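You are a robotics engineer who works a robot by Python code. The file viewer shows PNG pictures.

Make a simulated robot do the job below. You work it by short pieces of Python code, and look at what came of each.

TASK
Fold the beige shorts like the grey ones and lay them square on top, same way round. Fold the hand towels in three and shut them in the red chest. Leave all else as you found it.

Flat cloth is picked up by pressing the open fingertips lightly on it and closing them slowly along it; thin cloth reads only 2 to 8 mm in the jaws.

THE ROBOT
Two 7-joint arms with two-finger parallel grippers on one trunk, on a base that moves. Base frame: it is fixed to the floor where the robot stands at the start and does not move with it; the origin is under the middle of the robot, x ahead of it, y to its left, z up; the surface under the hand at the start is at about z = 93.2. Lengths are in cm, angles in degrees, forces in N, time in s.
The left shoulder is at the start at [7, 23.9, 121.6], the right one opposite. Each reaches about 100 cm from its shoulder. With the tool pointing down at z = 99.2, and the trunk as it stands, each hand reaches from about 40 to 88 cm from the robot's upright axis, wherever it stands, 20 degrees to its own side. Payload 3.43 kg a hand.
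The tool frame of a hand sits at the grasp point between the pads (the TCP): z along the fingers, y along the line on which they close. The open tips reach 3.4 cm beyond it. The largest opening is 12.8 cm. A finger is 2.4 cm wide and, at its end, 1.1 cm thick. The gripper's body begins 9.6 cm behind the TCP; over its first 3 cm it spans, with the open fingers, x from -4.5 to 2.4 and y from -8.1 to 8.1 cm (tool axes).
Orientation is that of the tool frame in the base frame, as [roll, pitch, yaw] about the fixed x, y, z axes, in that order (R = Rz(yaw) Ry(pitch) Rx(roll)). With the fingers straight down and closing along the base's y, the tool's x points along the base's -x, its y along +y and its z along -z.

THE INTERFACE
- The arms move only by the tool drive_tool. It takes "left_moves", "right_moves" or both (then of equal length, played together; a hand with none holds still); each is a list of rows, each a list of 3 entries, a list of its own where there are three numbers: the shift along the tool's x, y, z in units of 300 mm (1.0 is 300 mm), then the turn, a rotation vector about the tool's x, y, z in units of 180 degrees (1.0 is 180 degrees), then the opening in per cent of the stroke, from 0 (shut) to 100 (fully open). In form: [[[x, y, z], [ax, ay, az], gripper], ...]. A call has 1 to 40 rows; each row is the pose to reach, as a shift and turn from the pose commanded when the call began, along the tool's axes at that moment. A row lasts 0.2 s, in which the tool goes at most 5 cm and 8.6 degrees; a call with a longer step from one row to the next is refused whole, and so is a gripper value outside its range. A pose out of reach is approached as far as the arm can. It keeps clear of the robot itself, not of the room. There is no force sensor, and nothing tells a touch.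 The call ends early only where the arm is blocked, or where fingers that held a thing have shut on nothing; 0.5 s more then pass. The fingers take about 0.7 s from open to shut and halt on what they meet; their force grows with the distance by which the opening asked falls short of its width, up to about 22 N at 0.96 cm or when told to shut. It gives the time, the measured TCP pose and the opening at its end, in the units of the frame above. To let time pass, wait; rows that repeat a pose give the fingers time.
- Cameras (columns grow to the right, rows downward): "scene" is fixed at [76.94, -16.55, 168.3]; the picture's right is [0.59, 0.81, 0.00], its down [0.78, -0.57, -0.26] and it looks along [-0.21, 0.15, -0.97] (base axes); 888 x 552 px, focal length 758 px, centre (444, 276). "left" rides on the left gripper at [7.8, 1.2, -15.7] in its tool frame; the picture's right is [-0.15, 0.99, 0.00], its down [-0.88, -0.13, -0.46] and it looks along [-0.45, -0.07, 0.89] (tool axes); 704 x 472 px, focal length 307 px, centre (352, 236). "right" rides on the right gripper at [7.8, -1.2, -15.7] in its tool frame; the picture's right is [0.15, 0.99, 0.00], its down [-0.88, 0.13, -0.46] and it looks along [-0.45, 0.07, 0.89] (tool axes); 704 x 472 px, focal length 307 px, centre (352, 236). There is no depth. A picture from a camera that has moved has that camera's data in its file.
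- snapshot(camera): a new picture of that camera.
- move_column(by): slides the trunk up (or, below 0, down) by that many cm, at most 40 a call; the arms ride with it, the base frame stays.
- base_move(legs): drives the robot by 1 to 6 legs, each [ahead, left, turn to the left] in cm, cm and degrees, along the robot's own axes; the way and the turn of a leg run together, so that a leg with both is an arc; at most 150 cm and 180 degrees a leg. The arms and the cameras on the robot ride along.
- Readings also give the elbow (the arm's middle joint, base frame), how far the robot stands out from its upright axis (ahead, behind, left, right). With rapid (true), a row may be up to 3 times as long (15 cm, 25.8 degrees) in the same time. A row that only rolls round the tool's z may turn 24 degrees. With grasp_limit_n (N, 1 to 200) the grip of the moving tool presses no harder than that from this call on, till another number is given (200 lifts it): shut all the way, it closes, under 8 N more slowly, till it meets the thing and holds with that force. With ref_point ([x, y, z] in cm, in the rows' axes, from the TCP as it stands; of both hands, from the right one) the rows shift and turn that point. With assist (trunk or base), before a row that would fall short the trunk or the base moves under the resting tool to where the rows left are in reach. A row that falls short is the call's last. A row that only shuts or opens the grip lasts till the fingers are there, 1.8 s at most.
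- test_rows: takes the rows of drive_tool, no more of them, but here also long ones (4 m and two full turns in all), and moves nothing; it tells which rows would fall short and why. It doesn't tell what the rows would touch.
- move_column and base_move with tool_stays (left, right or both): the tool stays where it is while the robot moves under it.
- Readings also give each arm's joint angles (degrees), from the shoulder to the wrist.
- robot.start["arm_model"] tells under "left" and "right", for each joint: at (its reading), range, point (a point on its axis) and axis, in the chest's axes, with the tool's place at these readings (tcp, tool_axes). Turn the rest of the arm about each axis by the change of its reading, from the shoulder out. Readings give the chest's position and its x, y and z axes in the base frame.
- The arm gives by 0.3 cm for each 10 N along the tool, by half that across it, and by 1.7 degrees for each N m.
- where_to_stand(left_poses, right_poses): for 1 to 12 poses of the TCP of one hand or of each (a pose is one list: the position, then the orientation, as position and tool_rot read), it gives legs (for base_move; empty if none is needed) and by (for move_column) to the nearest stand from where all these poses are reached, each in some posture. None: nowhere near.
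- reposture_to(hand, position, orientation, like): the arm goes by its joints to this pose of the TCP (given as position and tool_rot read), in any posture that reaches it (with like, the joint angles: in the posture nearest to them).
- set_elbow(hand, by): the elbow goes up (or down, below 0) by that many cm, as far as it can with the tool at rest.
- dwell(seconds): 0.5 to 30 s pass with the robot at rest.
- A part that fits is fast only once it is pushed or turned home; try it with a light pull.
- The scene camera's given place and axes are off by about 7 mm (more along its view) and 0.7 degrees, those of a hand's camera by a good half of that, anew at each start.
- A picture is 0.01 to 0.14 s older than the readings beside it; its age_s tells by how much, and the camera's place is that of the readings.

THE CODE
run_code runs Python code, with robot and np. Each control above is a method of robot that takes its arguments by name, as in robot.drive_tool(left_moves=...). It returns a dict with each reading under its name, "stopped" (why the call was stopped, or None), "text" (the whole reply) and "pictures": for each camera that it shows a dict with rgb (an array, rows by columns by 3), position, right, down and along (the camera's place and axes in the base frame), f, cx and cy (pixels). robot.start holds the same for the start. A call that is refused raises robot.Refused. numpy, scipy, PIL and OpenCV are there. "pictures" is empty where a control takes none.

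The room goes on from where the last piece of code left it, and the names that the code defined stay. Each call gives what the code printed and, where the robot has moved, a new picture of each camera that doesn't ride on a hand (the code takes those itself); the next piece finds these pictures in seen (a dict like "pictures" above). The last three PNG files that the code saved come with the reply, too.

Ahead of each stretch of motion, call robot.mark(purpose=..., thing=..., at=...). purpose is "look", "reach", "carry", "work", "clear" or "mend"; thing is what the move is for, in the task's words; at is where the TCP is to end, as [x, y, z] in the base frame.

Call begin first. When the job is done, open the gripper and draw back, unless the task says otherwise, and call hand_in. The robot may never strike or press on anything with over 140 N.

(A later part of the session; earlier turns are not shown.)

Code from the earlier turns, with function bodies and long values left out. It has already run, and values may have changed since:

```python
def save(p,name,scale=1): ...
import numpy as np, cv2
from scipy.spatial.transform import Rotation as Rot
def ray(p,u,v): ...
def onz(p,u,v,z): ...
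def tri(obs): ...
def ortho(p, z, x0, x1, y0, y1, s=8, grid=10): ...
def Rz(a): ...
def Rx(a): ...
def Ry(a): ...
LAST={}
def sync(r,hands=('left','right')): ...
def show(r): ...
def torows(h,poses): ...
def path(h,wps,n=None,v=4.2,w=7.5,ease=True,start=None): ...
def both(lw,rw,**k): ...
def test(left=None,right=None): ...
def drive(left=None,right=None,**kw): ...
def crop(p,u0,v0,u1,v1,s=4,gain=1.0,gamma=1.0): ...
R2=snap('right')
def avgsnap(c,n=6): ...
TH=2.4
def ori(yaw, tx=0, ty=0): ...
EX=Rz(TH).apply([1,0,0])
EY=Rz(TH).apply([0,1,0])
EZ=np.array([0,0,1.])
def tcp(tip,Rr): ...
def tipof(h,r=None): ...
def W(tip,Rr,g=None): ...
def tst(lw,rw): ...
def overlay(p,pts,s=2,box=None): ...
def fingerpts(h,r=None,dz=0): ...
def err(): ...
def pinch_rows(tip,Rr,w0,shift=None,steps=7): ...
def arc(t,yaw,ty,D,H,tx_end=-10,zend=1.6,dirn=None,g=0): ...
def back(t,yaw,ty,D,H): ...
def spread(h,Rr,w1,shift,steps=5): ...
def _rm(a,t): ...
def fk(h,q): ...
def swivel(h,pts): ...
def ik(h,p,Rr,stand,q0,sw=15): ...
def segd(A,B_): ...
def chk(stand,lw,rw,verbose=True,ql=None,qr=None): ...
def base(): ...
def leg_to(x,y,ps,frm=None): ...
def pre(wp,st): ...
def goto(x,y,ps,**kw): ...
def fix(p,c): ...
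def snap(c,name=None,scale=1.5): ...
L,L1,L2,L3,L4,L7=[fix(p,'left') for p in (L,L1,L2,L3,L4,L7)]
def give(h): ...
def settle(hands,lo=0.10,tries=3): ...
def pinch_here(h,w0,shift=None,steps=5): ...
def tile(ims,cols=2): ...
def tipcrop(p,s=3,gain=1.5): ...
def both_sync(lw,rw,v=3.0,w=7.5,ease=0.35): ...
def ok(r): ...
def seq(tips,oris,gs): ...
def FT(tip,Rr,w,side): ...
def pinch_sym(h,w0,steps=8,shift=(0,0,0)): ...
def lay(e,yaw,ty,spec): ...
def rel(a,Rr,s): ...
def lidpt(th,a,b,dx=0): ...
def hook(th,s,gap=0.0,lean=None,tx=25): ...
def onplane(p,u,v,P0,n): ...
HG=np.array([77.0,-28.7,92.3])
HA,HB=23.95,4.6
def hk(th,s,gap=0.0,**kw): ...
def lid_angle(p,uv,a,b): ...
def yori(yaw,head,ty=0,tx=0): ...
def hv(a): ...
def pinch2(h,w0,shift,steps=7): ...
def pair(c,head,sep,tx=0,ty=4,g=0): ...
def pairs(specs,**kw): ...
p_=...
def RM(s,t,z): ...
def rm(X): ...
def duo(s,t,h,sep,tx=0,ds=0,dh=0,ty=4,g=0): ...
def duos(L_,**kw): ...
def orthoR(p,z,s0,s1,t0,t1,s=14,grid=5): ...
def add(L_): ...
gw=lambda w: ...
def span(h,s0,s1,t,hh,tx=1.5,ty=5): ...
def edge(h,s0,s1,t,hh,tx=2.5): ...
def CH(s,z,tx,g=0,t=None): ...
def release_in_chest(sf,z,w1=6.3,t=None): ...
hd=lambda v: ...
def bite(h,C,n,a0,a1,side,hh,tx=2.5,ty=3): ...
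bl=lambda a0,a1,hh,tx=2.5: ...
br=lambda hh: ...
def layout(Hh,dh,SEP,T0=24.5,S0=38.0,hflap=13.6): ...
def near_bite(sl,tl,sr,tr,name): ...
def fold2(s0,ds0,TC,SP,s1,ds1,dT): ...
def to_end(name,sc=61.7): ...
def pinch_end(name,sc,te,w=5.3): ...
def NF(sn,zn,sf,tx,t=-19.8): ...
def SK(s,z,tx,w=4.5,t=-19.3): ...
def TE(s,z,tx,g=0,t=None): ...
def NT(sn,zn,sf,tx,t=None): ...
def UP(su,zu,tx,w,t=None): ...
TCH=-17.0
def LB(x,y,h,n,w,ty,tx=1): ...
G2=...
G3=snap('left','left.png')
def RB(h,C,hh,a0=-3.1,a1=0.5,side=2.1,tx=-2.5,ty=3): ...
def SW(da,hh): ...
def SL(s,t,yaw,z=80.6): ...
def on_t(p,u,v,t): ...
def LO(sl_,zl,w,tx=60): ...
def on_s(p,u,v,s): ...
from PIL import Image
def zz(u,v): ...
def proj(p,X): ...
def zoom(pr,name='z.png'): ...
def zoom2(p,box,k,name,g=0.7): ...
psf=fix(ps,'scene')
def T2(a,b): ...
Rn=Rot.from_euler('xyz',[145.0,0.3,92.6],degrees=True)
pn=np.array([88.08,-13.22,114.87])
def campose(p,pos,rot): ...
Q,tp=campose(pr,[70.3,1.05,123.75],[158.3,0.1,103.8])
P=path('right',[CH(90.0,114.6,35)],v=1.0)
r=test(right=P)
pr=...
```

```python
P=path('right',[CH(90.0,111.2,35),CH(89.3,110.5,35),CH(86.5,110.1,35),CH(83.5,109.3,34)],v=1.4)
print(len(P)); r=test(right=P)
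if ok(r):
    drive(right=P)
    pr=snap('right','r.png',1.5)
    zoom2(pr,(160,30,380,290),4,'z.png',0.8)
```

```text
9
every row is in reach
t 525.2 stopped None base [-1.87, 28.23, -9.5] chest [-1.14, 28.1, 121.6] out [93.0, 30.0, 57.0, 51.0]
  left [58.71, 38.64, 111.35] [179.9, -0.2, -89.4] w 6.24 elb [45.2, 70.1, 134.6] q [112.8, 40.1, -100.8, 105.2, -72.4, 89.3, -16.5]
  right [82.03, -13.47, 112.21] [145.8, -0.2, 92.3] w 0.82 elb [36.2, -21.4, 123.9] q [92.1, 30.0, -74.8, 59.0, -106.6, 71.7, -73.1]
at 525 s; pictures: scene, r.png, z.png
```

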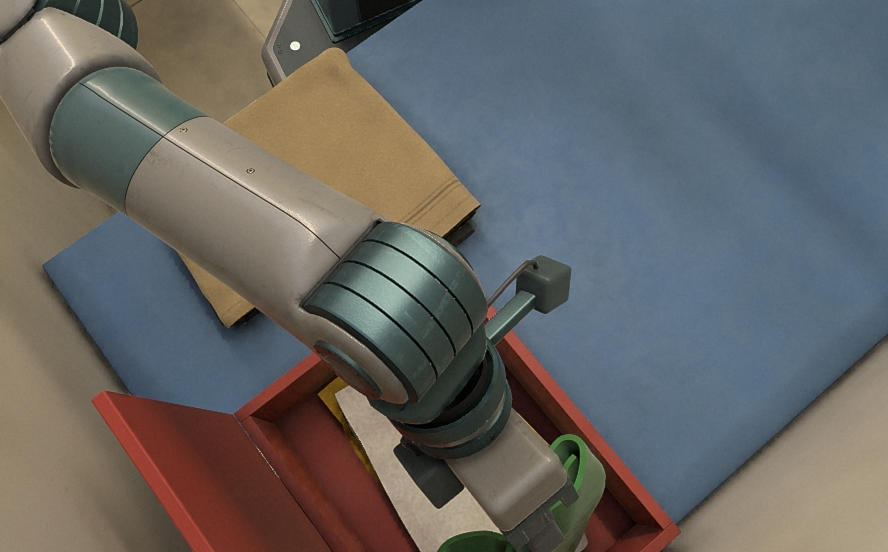

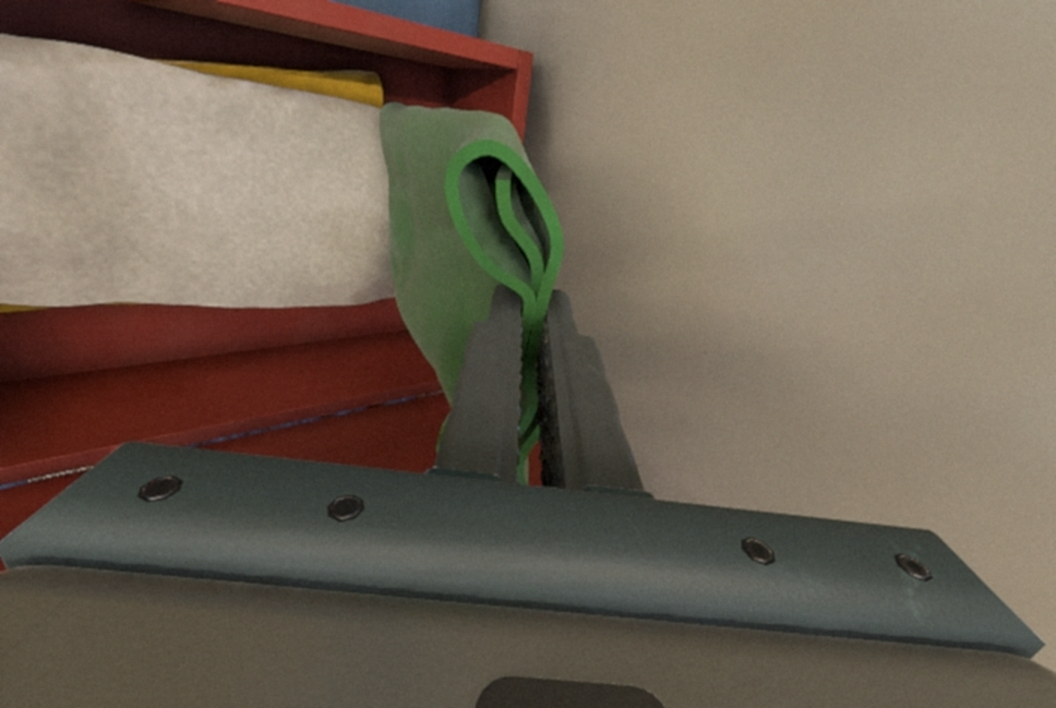

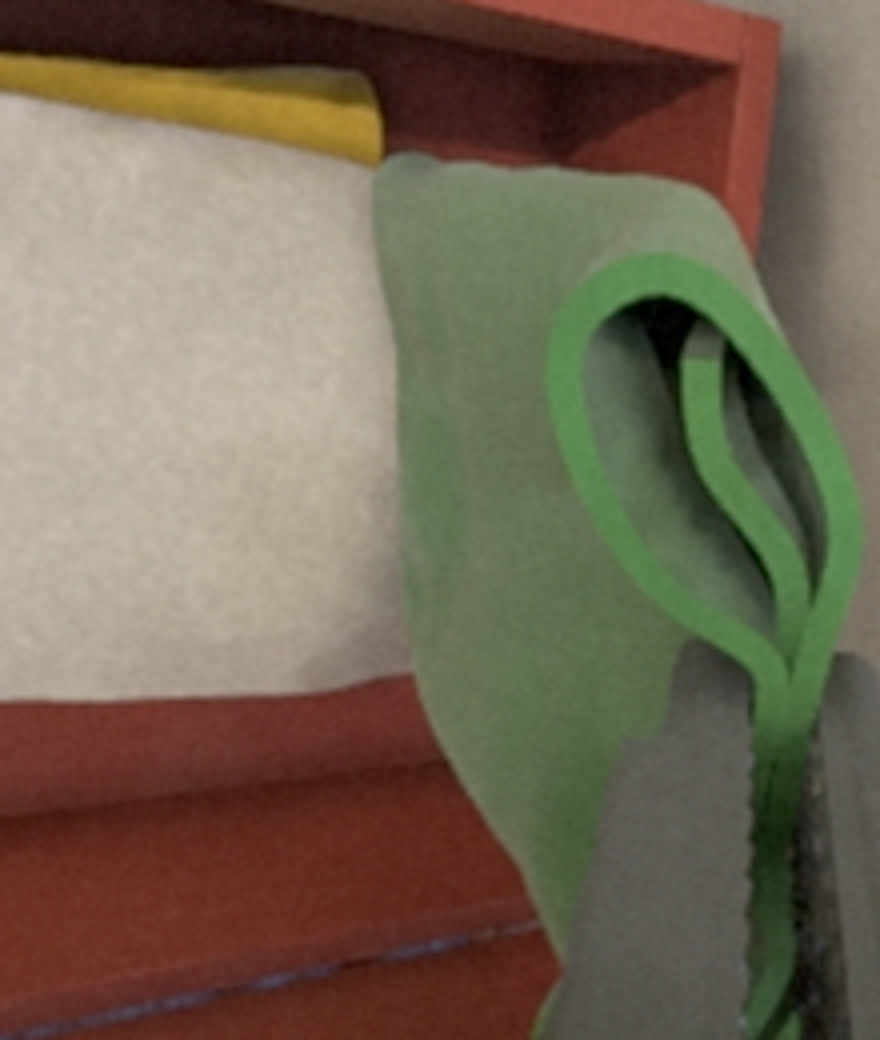

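```python
for q in [(388,103),(380,125),(388,170),(390,220),(393,270),(396,296)]:
    print(q,[np.round(rm(onz(pr,q[0]/1.5,q[1]/1.5,z)),1).tolist() for z in (84.5,85.5,86.5)])
zoom2(seen['scene'],(480,420,660,552),6,'z2.png',0.8)
```

```text
(388, 103) [[85.6, -9.7, 84.5], [85.3, -9.7, 85.5], [84.9, -9.7, 86.5]]
(380, 125) [[85.0, -11.4, 84.5], [84.6, -11.3, 85.5], [84.3, -11.3, 86.5]]
(388, 170) [[85.6, -14.7, 84.5], [85.3, -14.6, 85.5], [84.9, -14.4, 86.5]]
(390, 220) [[85.8, -18.8, 84.5], [85.5, -18.6, 85.5], [85.1, -18.3, 86.5]]
(393, 270) [[86.2, -23.4, 84.5], [85.8, -23.0, 85.5], [85.4, -22.6, 86.5]]
(396, 296) [[86.5, -25.9, 84.5], [86.1, -25.5, 85.5], [85.7, -25.1, 86.5]]
at 525 s; pictures: z2.png
```

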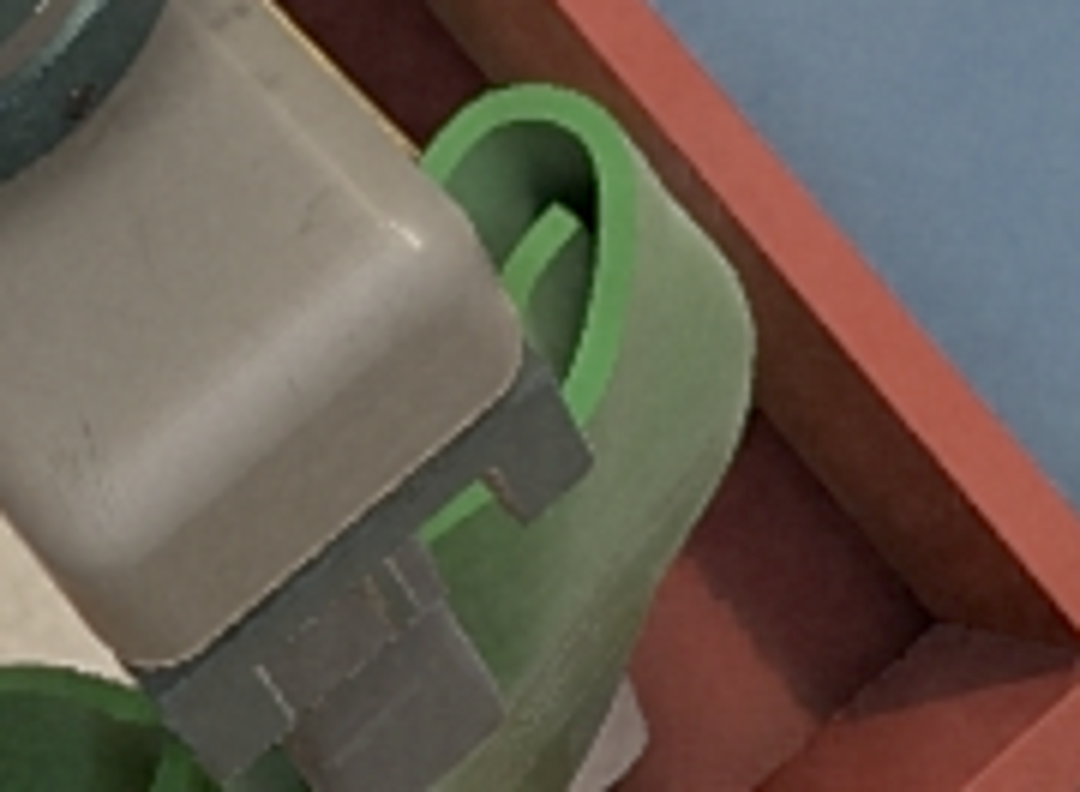

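```python
P=path('right',[CH(80.3,105.6,31),CH(75.5,99.9,25),CH(70,94.2,18)],v=2.0)
print(len(P)); r=test(right=P)
if ok(r):
    drive(right=P)
    pr=snap('right','r.png',1.5)
    zoom2(seen['scene'],(300,300,660,552),4,'z2.png')
```

```text
11
every row is in reach
t 527.9 stopped None base [-1.87, 28.23, -9.5] chest [-1.19, 28.07, 121.6] out [81.0, 30.0, 57.0, 58.0]
  left [58.69, 38.61, 111.36] [179.9, -0.2, -89.3] w 6.24 elb [45.2, 70.1, 134.5] q [112.7, 40.1, -100.8, 105.1, -72.4, 89.3, -16.5]
  right [69.47, -14.01, 97.52] [161.8, 0.1, 92.5] w 0.82 elb [30.7, -27.6, 117.8] q [82.5, 41.1, -79.1, 80.5, -105.0, 78.5, -63.0]
at 528 s; pictures: scene, r.png, z2.png
```

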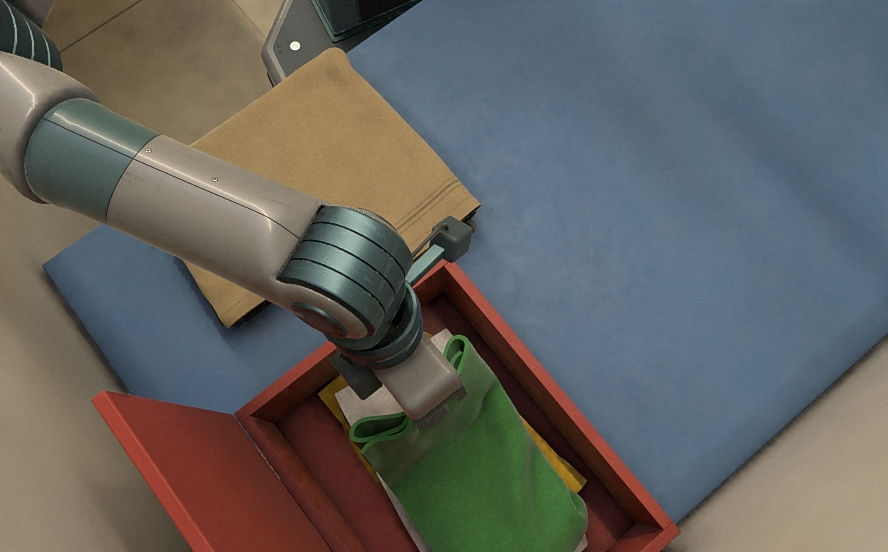

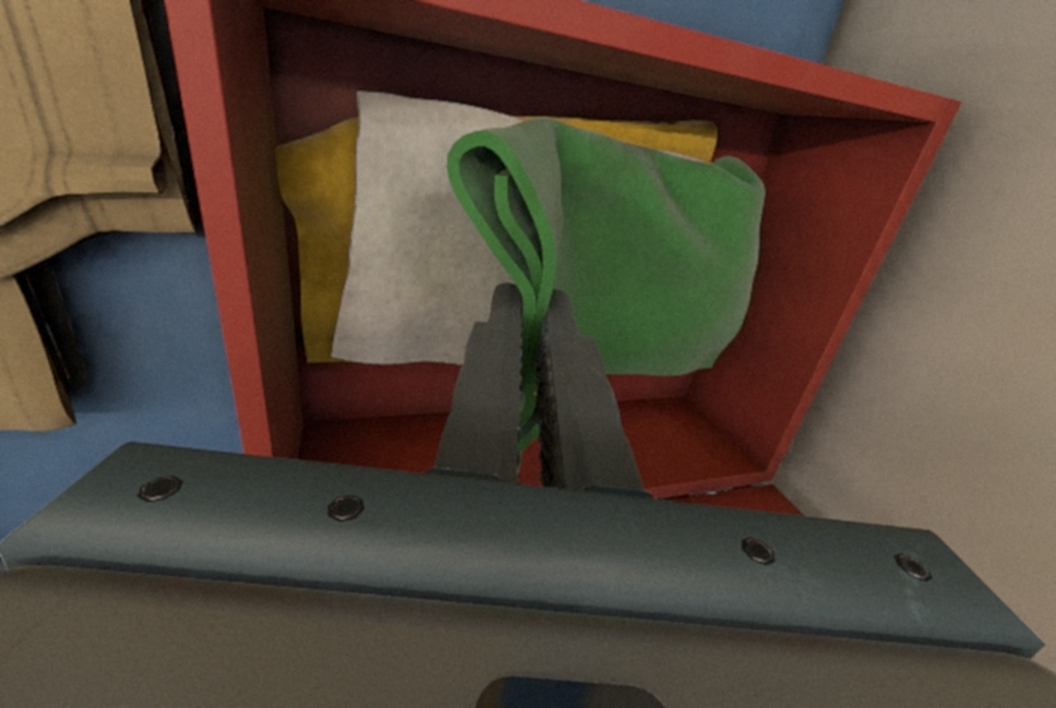

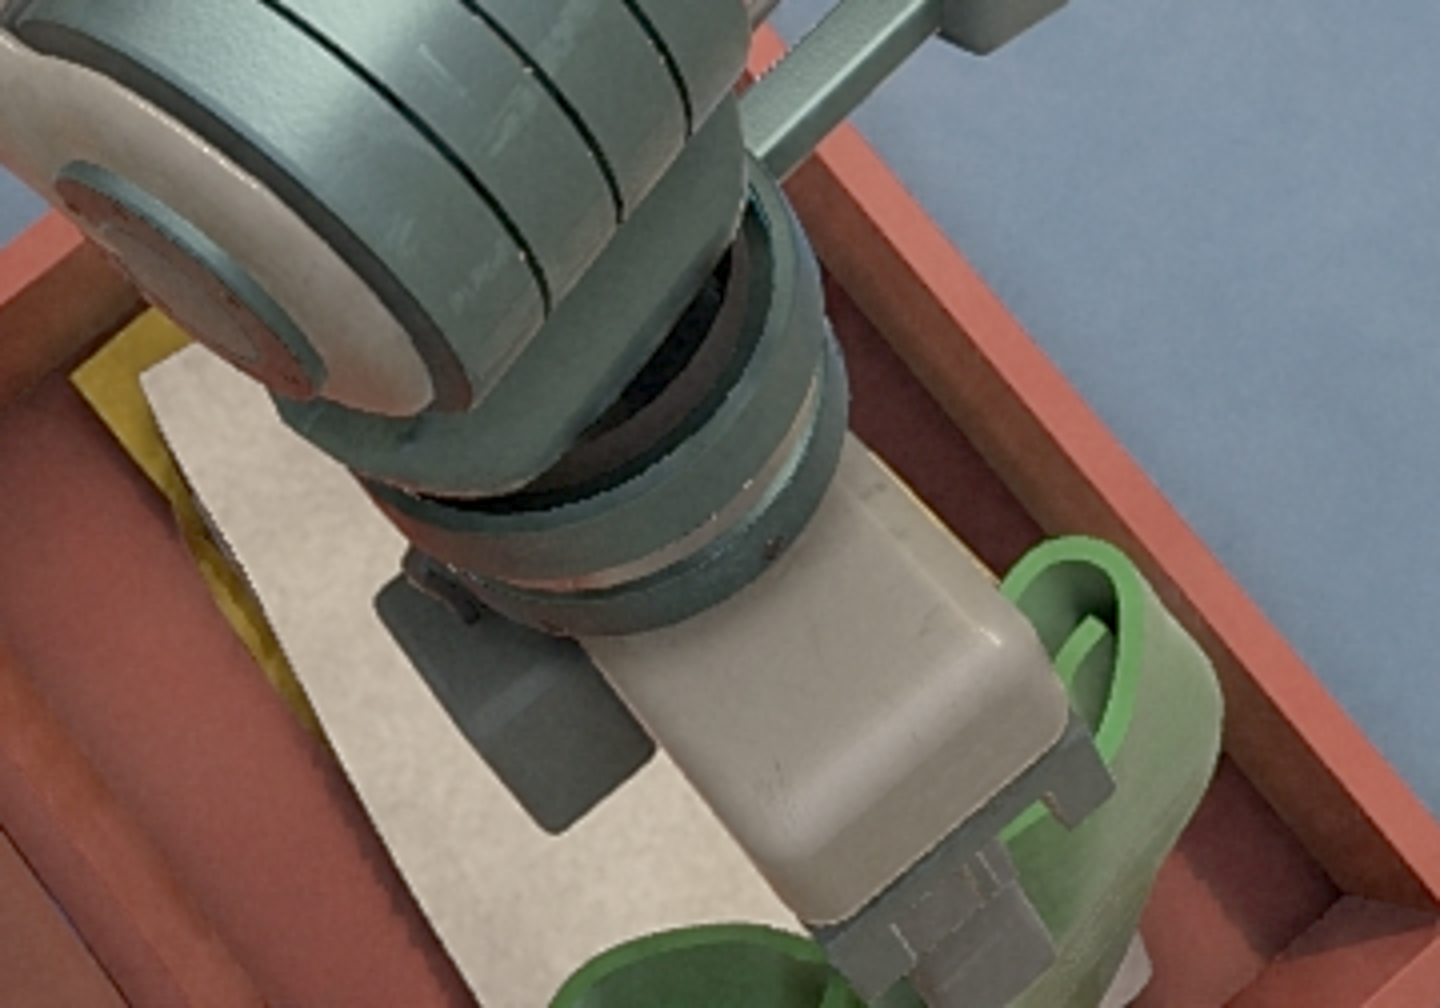

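```python
ps=snap('scene')
zoom2(ps,(440,400,620,552),7,'z2.png',0.8)
zoom2(pr,(350,60,530,270),6,'z.png',0.8)
for q in [(725,157),(760,180),(764,200),(758,260),(745,320),(712,367),(680,374),(620,374)]:
    print(q,[np.round(rm(onz(pr,q[0]/1.5,q[1]/1.5,z)),1).tolist() for z in (84.5,86,87.5)])
```

```text
(725, 157) [[86.0, -9.6, 84.5], [84.7, -9.6, 86.0], [83.4, -9.6, 87.5]]
(760, 180) [[89.5, -10.7, 84.5], [88.1, -10.7, 86.0], [86.6, -10.6, 87.5]]
(764, 200) [[90.6, -12.0, 84.5], [89.0, -11.9, 86.0], [87.5, -11.7, 87.5]]
(758, 260) [[92.1, -16.4, 84.5], [90.5, -16.0, 86.0], [88.9, -15.6, 87.5]]
(745, 320) [[93.2, -21.6, 84.5], [91.6, -20.9, 86.0], [89.9, -20.2, 87.5]]
(712, 367) [[91.6, -26.1, 84.5], [90.0, -25.2, 86.0], [88.5, -24.2, 87.5]]
(680, 374) [[88.4, -26.7, 84.5], [87.0, -25.7, 86.0], [85.6, -24.8, 87.5]]
(620, 374) [[82.5, -26.4, 84.5], [81.4, -25.5, 86.0], [80.3, -24.6, 87.5]]
at 528 s; pictures: z2.png, z.png
```

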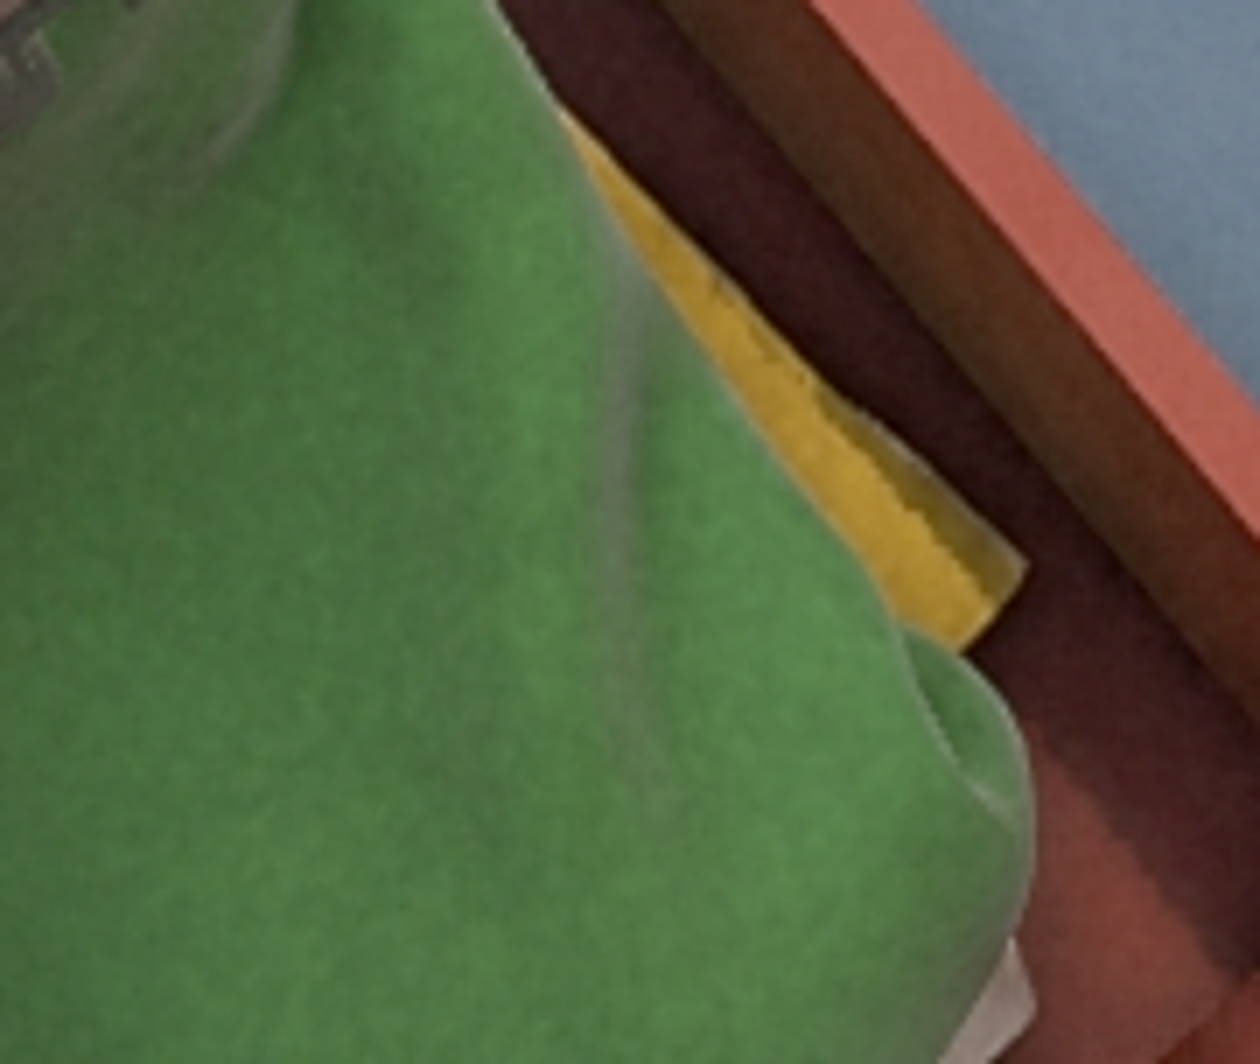

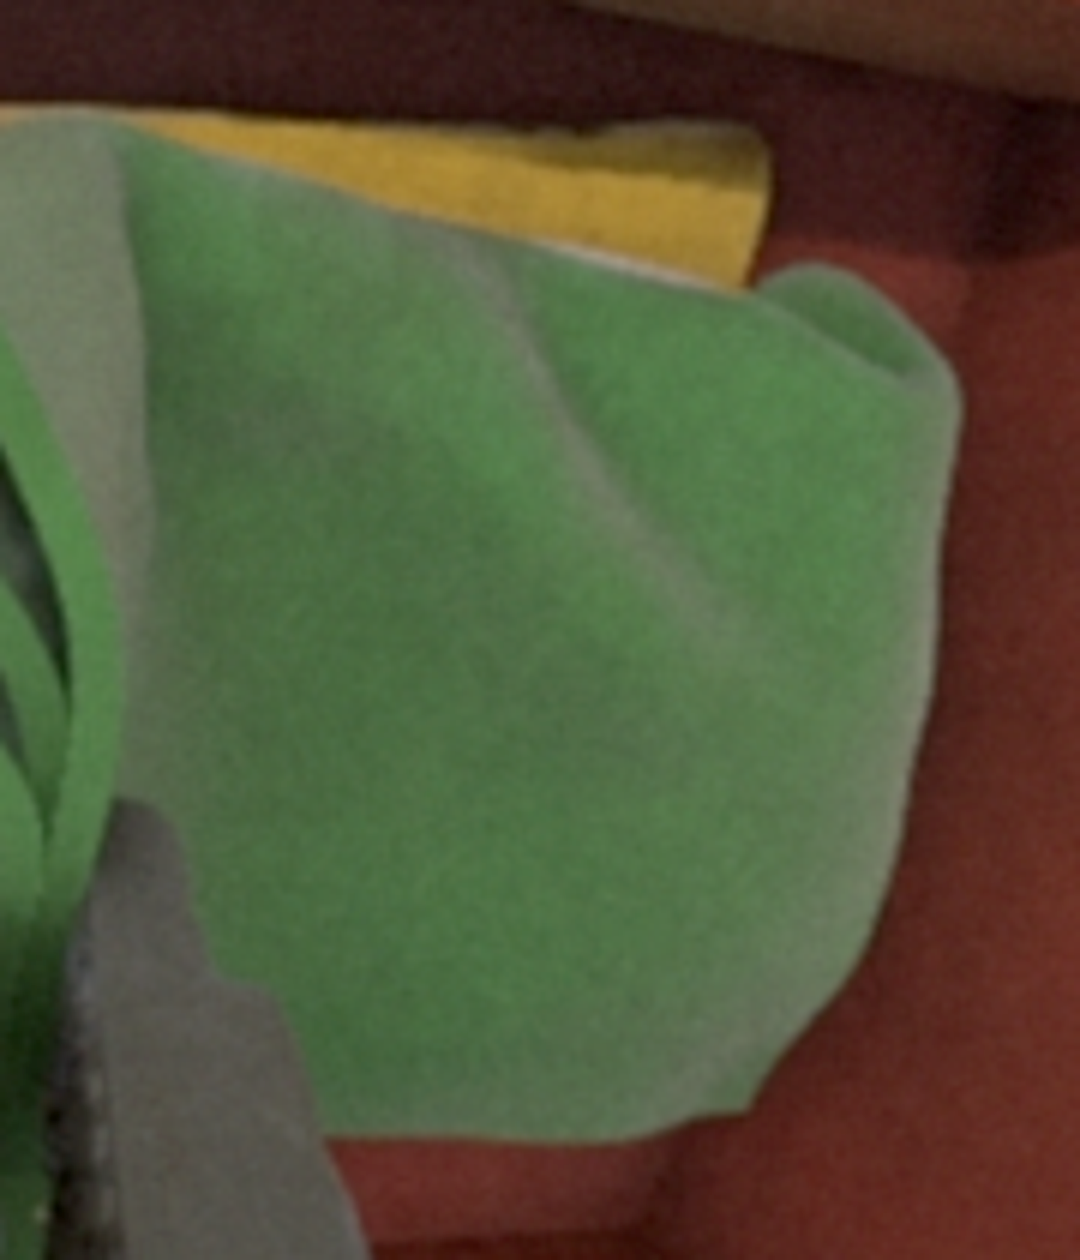

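```python
for nm,a,b in [('wrinkle start',(425,100.8),(530.7,438.6)),('wrinkle mid',(350+600/6,60+480/6),(440+618/7,400+560/7)),('wrinkle end',(473.3,166.7),(531.4,510)),('bend',(350+905/6,60+382/6),(440+1010/7,400+820/7)),('lobe',(350+820/6,60+265/6),(440+990/7,400+690/7)),('cross',(350+755/6,60+295/6),(440+905/7,400+630/7))]:
    x,e=tri([(pr,*a),(ps,*b)]); print(nm,np.round(rm(x),1),e)
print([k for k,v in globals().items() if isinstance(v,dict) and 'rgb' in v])
for k,v in list(globals().items()):
    if isinstance(v,dict) and 'rgb' in v: print(k,np.round(rm(v['position']),1),v['rgb'].shape)
```

```text
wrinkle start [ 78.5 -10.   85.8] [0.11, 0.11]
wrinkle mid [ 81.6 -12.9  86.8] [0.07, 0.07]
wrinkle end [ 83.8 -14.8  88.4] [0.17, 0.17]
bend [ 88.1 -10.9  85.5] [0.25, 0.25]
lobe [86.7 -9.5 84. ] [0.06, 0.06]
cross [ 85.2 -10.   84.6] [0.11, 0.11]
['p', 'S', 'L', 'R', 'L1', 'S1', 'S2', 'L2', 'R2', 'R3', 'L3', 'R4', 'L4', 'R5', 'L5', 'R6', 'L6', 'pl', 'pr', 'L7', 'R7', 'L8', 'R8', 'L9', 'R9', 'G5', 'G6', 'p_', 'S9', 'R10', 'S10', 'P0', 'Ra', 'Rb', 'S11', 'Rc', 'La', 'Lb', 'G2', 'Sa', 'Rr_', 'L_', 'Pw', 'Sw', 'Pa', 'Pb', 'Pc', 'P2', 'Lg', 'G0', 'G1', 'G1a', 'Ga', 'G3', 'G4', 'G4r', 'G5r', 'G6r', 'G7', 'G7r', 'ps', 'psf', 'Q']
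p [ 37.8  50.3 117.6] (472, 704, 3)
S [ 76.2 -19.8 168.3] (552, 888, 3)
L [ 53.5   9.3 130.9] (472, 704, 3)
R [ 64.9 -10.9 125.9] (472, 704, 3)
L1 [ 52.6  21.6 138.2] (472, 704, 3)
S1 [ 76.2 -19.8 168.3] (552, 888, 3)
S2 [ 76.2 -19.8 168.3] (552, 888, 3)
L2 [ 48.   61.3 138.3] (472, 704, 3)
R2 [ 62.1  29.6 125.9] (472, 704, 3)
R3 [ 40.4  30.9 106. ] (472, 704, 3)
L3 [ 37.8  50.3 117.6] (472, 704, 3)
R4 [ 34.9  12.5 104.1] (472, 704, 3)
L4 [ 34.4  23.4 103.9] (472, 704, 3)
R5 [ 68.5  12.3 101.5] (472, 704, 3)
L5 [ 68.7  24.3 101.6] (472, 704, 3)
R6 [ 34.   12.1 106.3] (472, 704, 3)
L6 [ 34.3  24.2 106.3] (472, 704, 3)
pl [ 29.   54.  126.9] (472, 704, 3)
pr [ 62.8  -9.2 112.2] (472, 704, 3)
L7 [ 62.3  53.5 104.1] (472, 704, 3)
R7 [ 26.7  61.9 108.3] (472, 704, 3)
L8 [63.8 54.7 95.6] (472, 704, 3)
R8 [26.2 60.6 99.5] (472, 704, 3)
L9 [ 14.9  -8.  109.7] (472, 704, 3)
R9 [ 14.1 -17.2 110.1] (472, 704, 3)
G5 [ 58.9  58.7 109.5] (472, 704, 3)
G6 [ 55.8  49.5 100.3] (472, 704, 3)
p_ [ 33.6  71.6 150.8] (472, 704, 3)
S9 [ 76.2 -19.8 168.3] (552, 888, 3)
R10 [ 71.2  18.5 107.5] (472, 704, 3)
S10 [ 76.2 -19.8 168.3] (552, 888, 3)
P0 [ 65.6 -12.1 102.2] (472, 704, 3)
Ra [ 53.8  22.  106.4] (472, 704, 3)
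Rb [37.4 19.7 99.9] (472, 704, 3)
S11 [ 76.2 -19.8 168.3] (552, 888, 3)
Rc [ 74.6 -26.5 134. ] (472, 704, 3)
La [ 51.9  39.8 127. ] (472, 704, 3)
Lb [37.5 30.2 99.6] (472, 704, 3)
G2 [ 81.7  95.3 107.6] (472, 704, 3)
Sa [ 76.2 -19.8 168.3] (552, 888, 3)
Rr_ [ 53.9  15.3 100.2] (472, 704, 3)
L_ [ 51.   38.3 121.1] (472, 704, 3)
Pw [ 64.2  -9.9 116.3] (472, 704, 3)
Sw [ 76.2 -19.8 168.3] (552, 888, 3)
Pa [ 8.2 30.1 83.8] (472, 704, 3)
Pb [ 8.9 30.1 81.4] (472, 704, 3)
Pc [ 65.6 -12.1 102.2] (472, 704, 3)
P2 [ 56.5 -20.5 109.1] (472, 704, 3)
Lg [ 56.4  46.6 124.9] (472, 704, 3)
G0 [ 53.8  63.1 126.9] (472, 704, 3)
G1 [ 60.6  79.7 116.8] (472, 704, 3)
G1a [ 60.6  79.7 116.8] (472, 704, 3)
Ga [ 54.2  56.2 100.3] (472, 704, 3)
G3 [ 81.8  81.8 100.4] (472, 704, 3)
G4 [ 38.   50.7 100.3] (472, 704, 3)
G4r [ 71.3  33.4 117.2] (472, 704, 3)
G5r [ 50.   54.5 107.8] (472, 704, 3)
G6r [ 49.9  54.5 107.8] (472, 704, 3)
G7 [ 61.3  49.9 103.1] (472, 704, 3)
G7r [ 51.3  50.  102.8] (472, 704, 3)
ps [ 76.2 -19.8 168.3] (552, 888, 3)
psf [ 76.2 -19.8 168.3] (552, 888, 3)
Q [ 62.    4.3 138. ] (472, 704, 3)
at 528 s; pictures: none, as the robot has not moved
```

```python
import cv2
from scipy.ndimage import gaussian_filter, map_coordinates
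def warp(p,S_,T_,z):
    X=Rz(TH).apply(np.c_[S_.ravel(),T_.ravel(),np.full(S_.size,z)]) if True else None
    X=X+(RM(0,0,0))
    d=X-p['position']; w=d@p['along']
    u=p['cx']+p['f']*(d@p['right'])/w; v=p['cy']+p['f']*(d@p['down'])/w
    g=p['rgb'].astype(float).mean(2)
    return map_coordinates(g,[v-0.5,u-0.5],order=1,cval=np.nan).reshape(S_.shape)
def sweep(pa,pb,s0,s1,t0,t1,zs,res=0.1,sig=1.2):
    S_,T_=np.meshgrid(np.arange(s0,s1,res),np.arange(t1,t0,-res))
    sc=[]
    for z in zs:
        A=warp(pa,S_,T_,z); B=warp(pb,S_,T_,z)
        m=np.isfinite(A)&np.isfinite(B)
        A=np.log(np.where(m,A,np.nanmean(A))+5); B=np.log(np.where(m,B,np.nanmean(B))+5)
        f=lambda I: np.clip(gaussian_filter(I,1.5)-gaussian_filter(I,6),-0.03,0.03)
        A=f(A);B=f(B); G=lambda I:gaussian_filter(I,sig/res)
        sc.append(G(A*B)/np.sqrt(G(A*A)*G(B*B)+1e-12)*m)
    sc=np.array(sc); return S_,T_,np.array(zs)[sc.argmax(0)],sc.max(0)
print(RM(10,5,3),Rz(TH).apply([10,5,3]))
zs=np.arange(83,91,0.2)
S_,T_,Z,C=sweep(pr,ps,74,92,-27,-8,zs)
for t in (-12,-15,-18,-21,-24):
    i=np.argmin(abs(T_[:,0]-t)); print(t,' '.join('%.0f:%.1f(%.1f)'%(S_[i,j],Z[i,j],C[i,j]) for j in range(10,180,15)))
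```

```text
[9.78 5.41 3.  ] [9.78 5.41 3.  ]
-12 75:88.0(0.4) 76:90.6(0.3) 78:86.6(0.3) 79:86.4(0.7) 81:86.4(0.8) 82:86.2(0.7) 84:85.6(0.4) 85:88.4(0.3) 87:88.4(0.3) 88:88.2(0.2) 90:84.6(0.3) 91:84.2(0.4)
-15 75:89.8(0.3) 76:87.4(0.2) 78:86.8(0.3) 79:90.0(0.4) 81:86.2(0.3) 82:86.0(0.4) 84:85.6(0.5) 85:88.4(0.5) 87:87.6(0.5) 88:84.8(0.6) 90:83.0(-0.0) 91:83.0(-0.0)
-18 75:88.6(0.1) 76:83.6(0.1) 78:89.6(0.1) 79:88.6(0.2) 81:88.6(0.2) 82:86.8(0.3) 84:89.6(0.6) 85:89.0(0.8) 87:83.0(-0.0) 88:83.0(-0.0) 90:83.0(-0.0) 91:83.0(-0.0)
-21 75:85.2(0.3) 76:85.2(0.2) 78:83.4(0.0) 79:89.8(0.1) 81:89.6(0.3) 82:90.8(0.7) 84:86.8(0.9) 85:83.0(0.0) 87:83.0(0.0) 88:83.0(0.0) 90:83.0(0.0) 91:83.0(-0.0)
-24 75:84.6(0.1) 76:89.0(-0.1) 78:89.2(-0.0) 79:85.0(0.3) 81:85.0(0.6) 82:83.0(0.0) 84:83.0(0.0) 85:83.0(0.0) 87:83.0(0.0) 88:83.0(0.0) 90:83.0(0.0) 91:83.0(0.0)
at 528 s; pictures: none, as the robot has not moved
```

```python
robot.mark(purpose='carry',thing='green hand towel',at=[round(float(v),1) for v in CH(65.1,88.1,14)[0]])
P=path('right',[CH(66.8,90.8,15),CH(65.1,88.2,14)],v=1.6)
print(len(P)); r=test(right=P)
if ok(r):
    drive(right=P)
    pr=snap('right','r.png',1.5); ps=snap('scene')
    zoom2(ps,(300,300,660,552),4,'z2.png')
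```

```text
6
every row is in reach
t 529.7 stopped None base [-1.87, 28.23, -9.5] chest [-1.2, 28.07, 121.6] out [77.0, 30.0, 57.0, 60.0]
  left [58.7, 38.61, 111.36] [179.9, -0.2, -89.3] w 6.24 elb [45.2, 70.1, 134.5] q [112.7, 40.1, -100.8, 105.1, -72.4, 89.3, -16.5]
  right [64.77, -14.23, 91.6] [165.9, 0.2, 92.4] w 0.78 elb [28.3, -29.3, 115.2] q [77.8, 44.7, -80.8, 86.8, -106.0, 77.8, -59.8]
at 530 s; pictures: scene, r.png, z2.png
```

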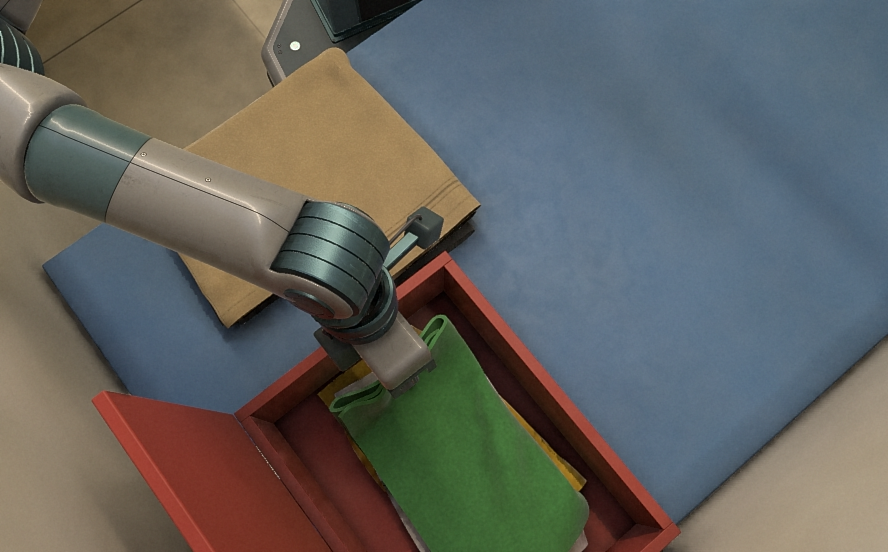

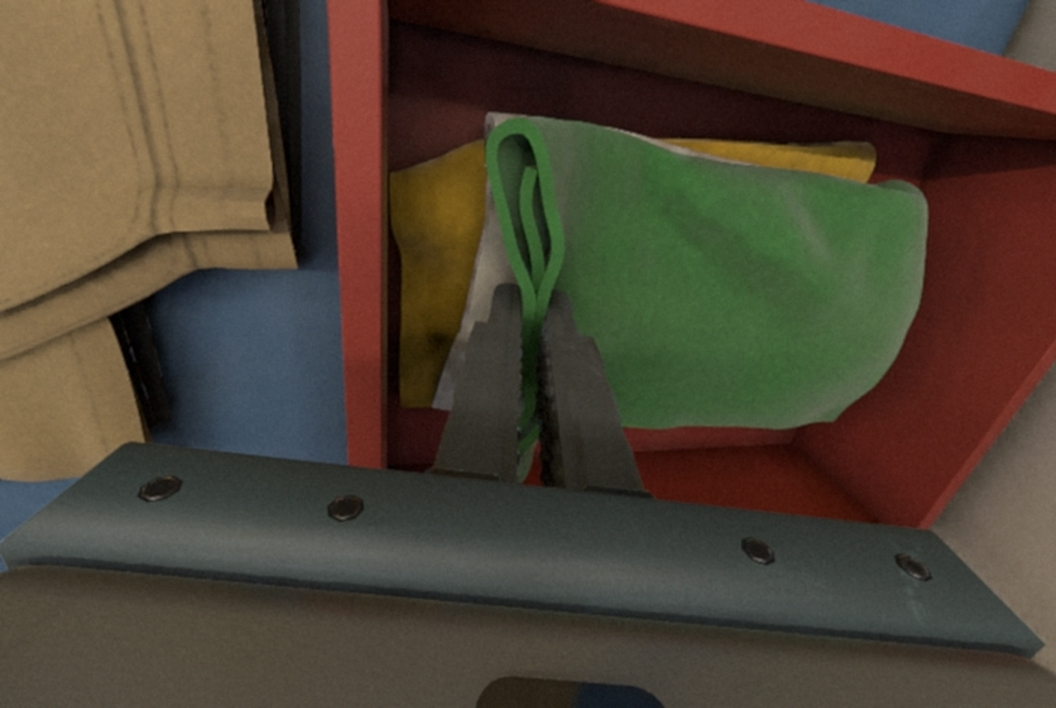

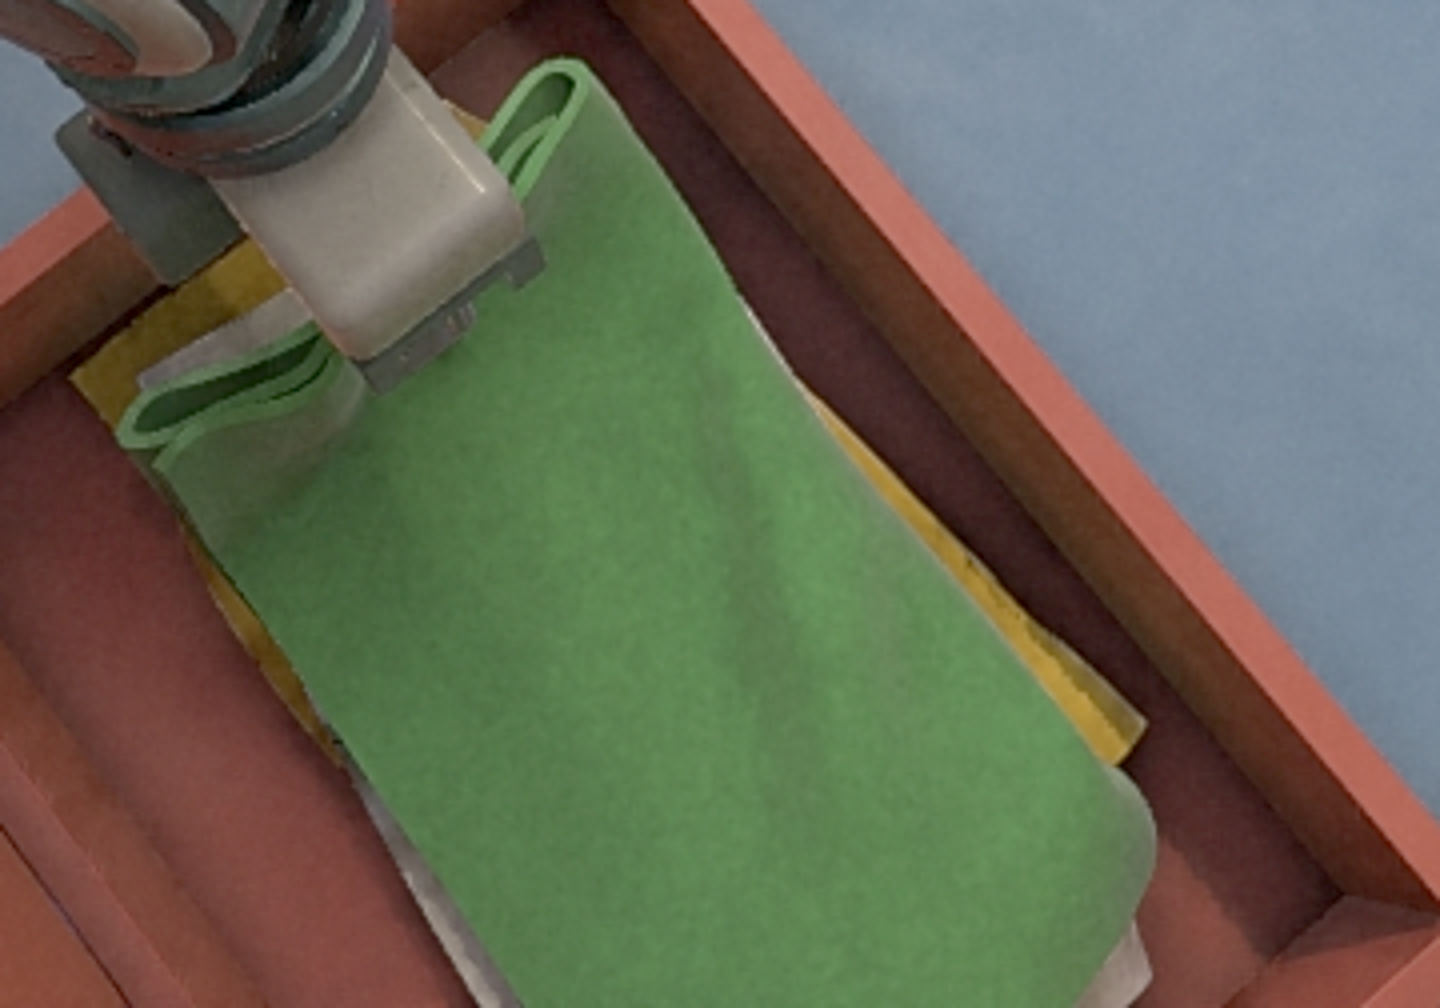

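```python
wps=[NF(64.1,88.0,65.4,12,TCH),NF(63.3,88.0,65.3,9,TCH),NF(62.5,88.1,65.1,6,TCH),NF(62.0,88.3,65.0,3,TCH),NF(61.8,88.8,65.0,0,TCH),NF(61.8,90.0,65.1,0,TCH),NF(62.3,92.8,65.9,1,TCH),NF(63.6,96,67.6,2,TCH+0.5),NF(65.5,99,70.3,4,TCH+3.5),NF(66.5,101.5,72.5,5,TCH+8)]
P=path('right',wps,v=1.3,w=3.5)
print(len(P)); r=test(right=P)
if ok(r):
    robot.mark(purpose='clear',thing='green hand towel',at=[round(float(v),1) for v in wps[-1][0]])
    drive(right=P)
    pr=snap('right','r.png',1.5); ps=snap('scene')
    zoom2(ps,(300,300,660,552),4,'z2.png')
```

```text
20
every row is in reach
t 534.7 stopped None base [-1.87, 28.23, -9.5] chest [-1.16, 28.11, 121.6] out [82.0, 30.0, 57.0, 50.0]
  left [58.7, 38.65, 111.35] [179.9, -0.2, -89.4] w 6.24 elb [45.2, 70.1, 134.6] q [112.8, 40.1, -100.8, 105.2, -72.4, 89.3, -16.5]
  right [69.38, -6.01, 105.2] [174.8, 0.2, 92.4] w 6.12 elb [36.8, -20.6, 122.9] q [91.0, 28.8, -79.2, 70.3, -95.9, 96.2, -61.0]
at 535 s; pictures: scene, r.png, z2.png
```

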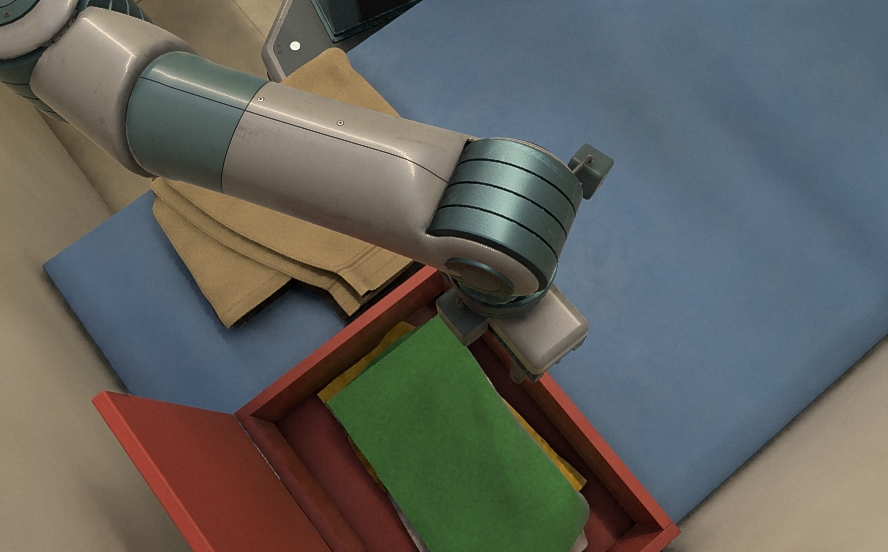

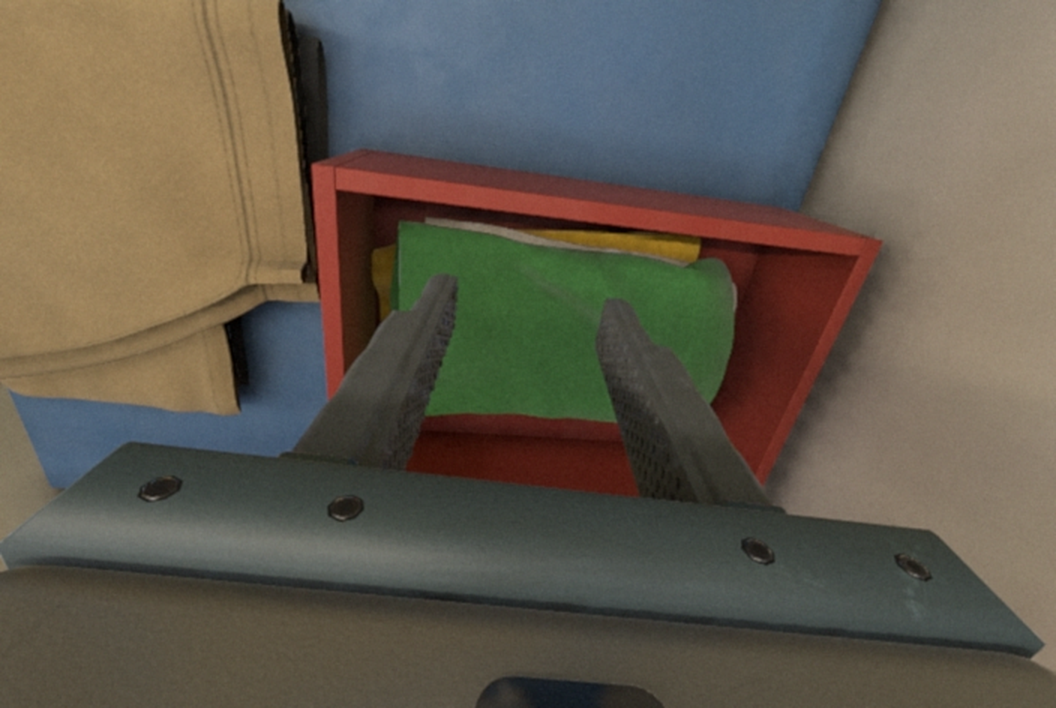

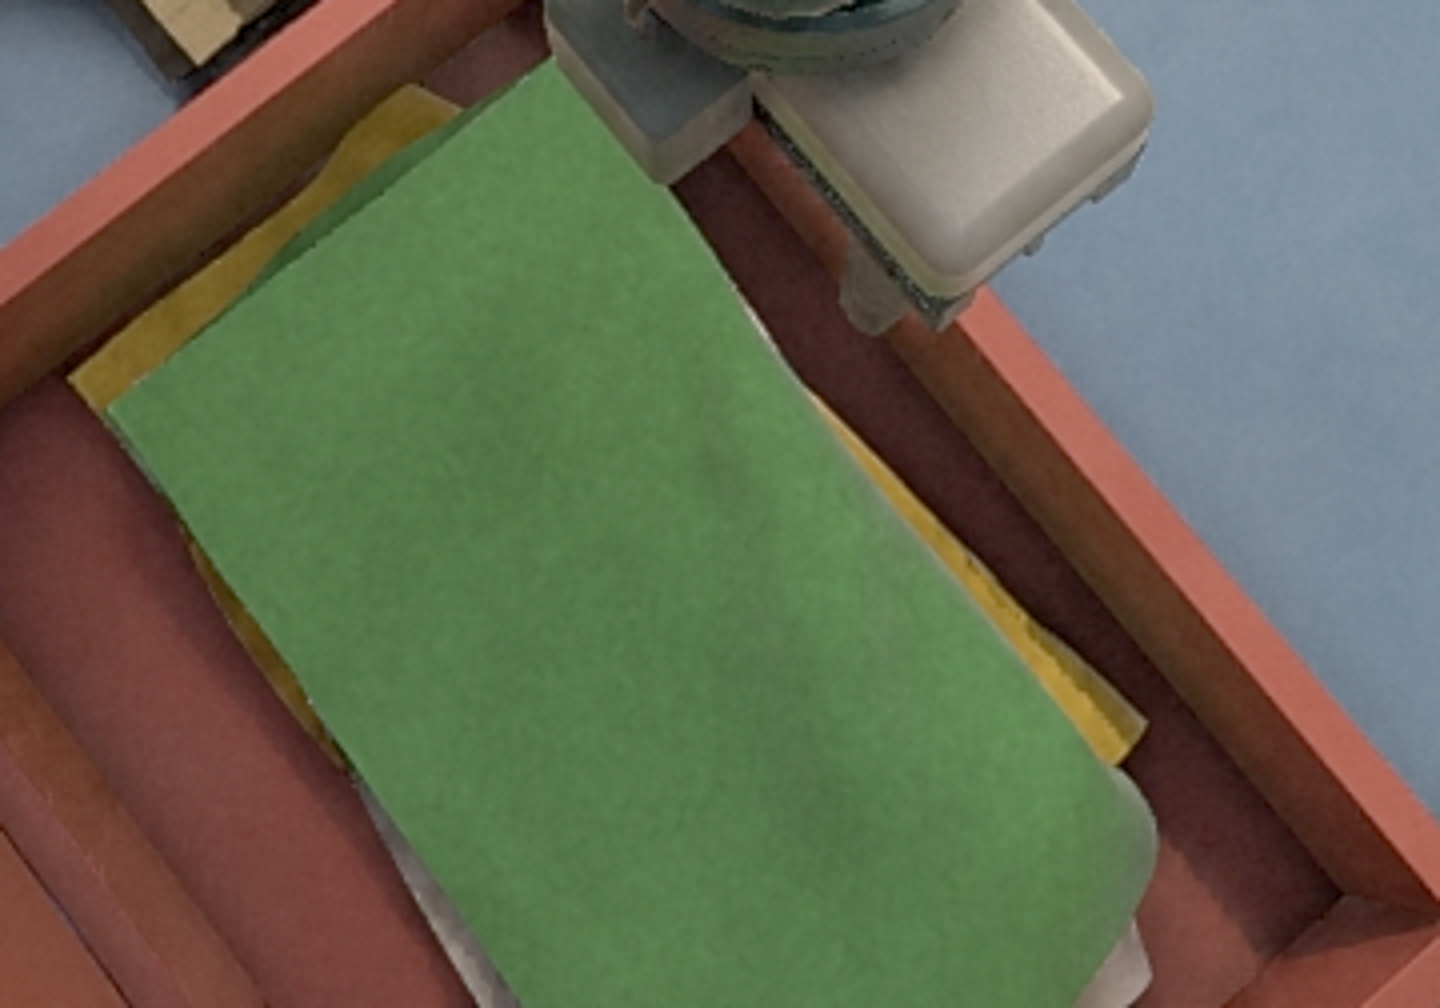

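```python
ims=[robot.start['pictures'][k]['rgb'] for k in robot.start['pictures']]+[p_['rgb'],L2['rgb'],G2['rgb'],L1['rgb'],G3['rgb'],R2['rgb']]
ims=[np.asarray(Image.fromarray(i).resize((600,400))) for i in ims]
while len(ims)%3: ims.append(np.zeros_like(ims[0]))
Image.fromarray(np.vstack([np.hstack(ims[i:i+3]) for i in range(0,len(ims),3)])).save('t.png')
print(HG,HA,HB,EX,EY,EZ)
```

```text
[ 77.  -28.7  92.3] 23.95 4.6 [1.   0.04 0.  ] [-0.04  1.    0.  ] [0. 0. 1.]
at 535 s; pictures: t.png
```

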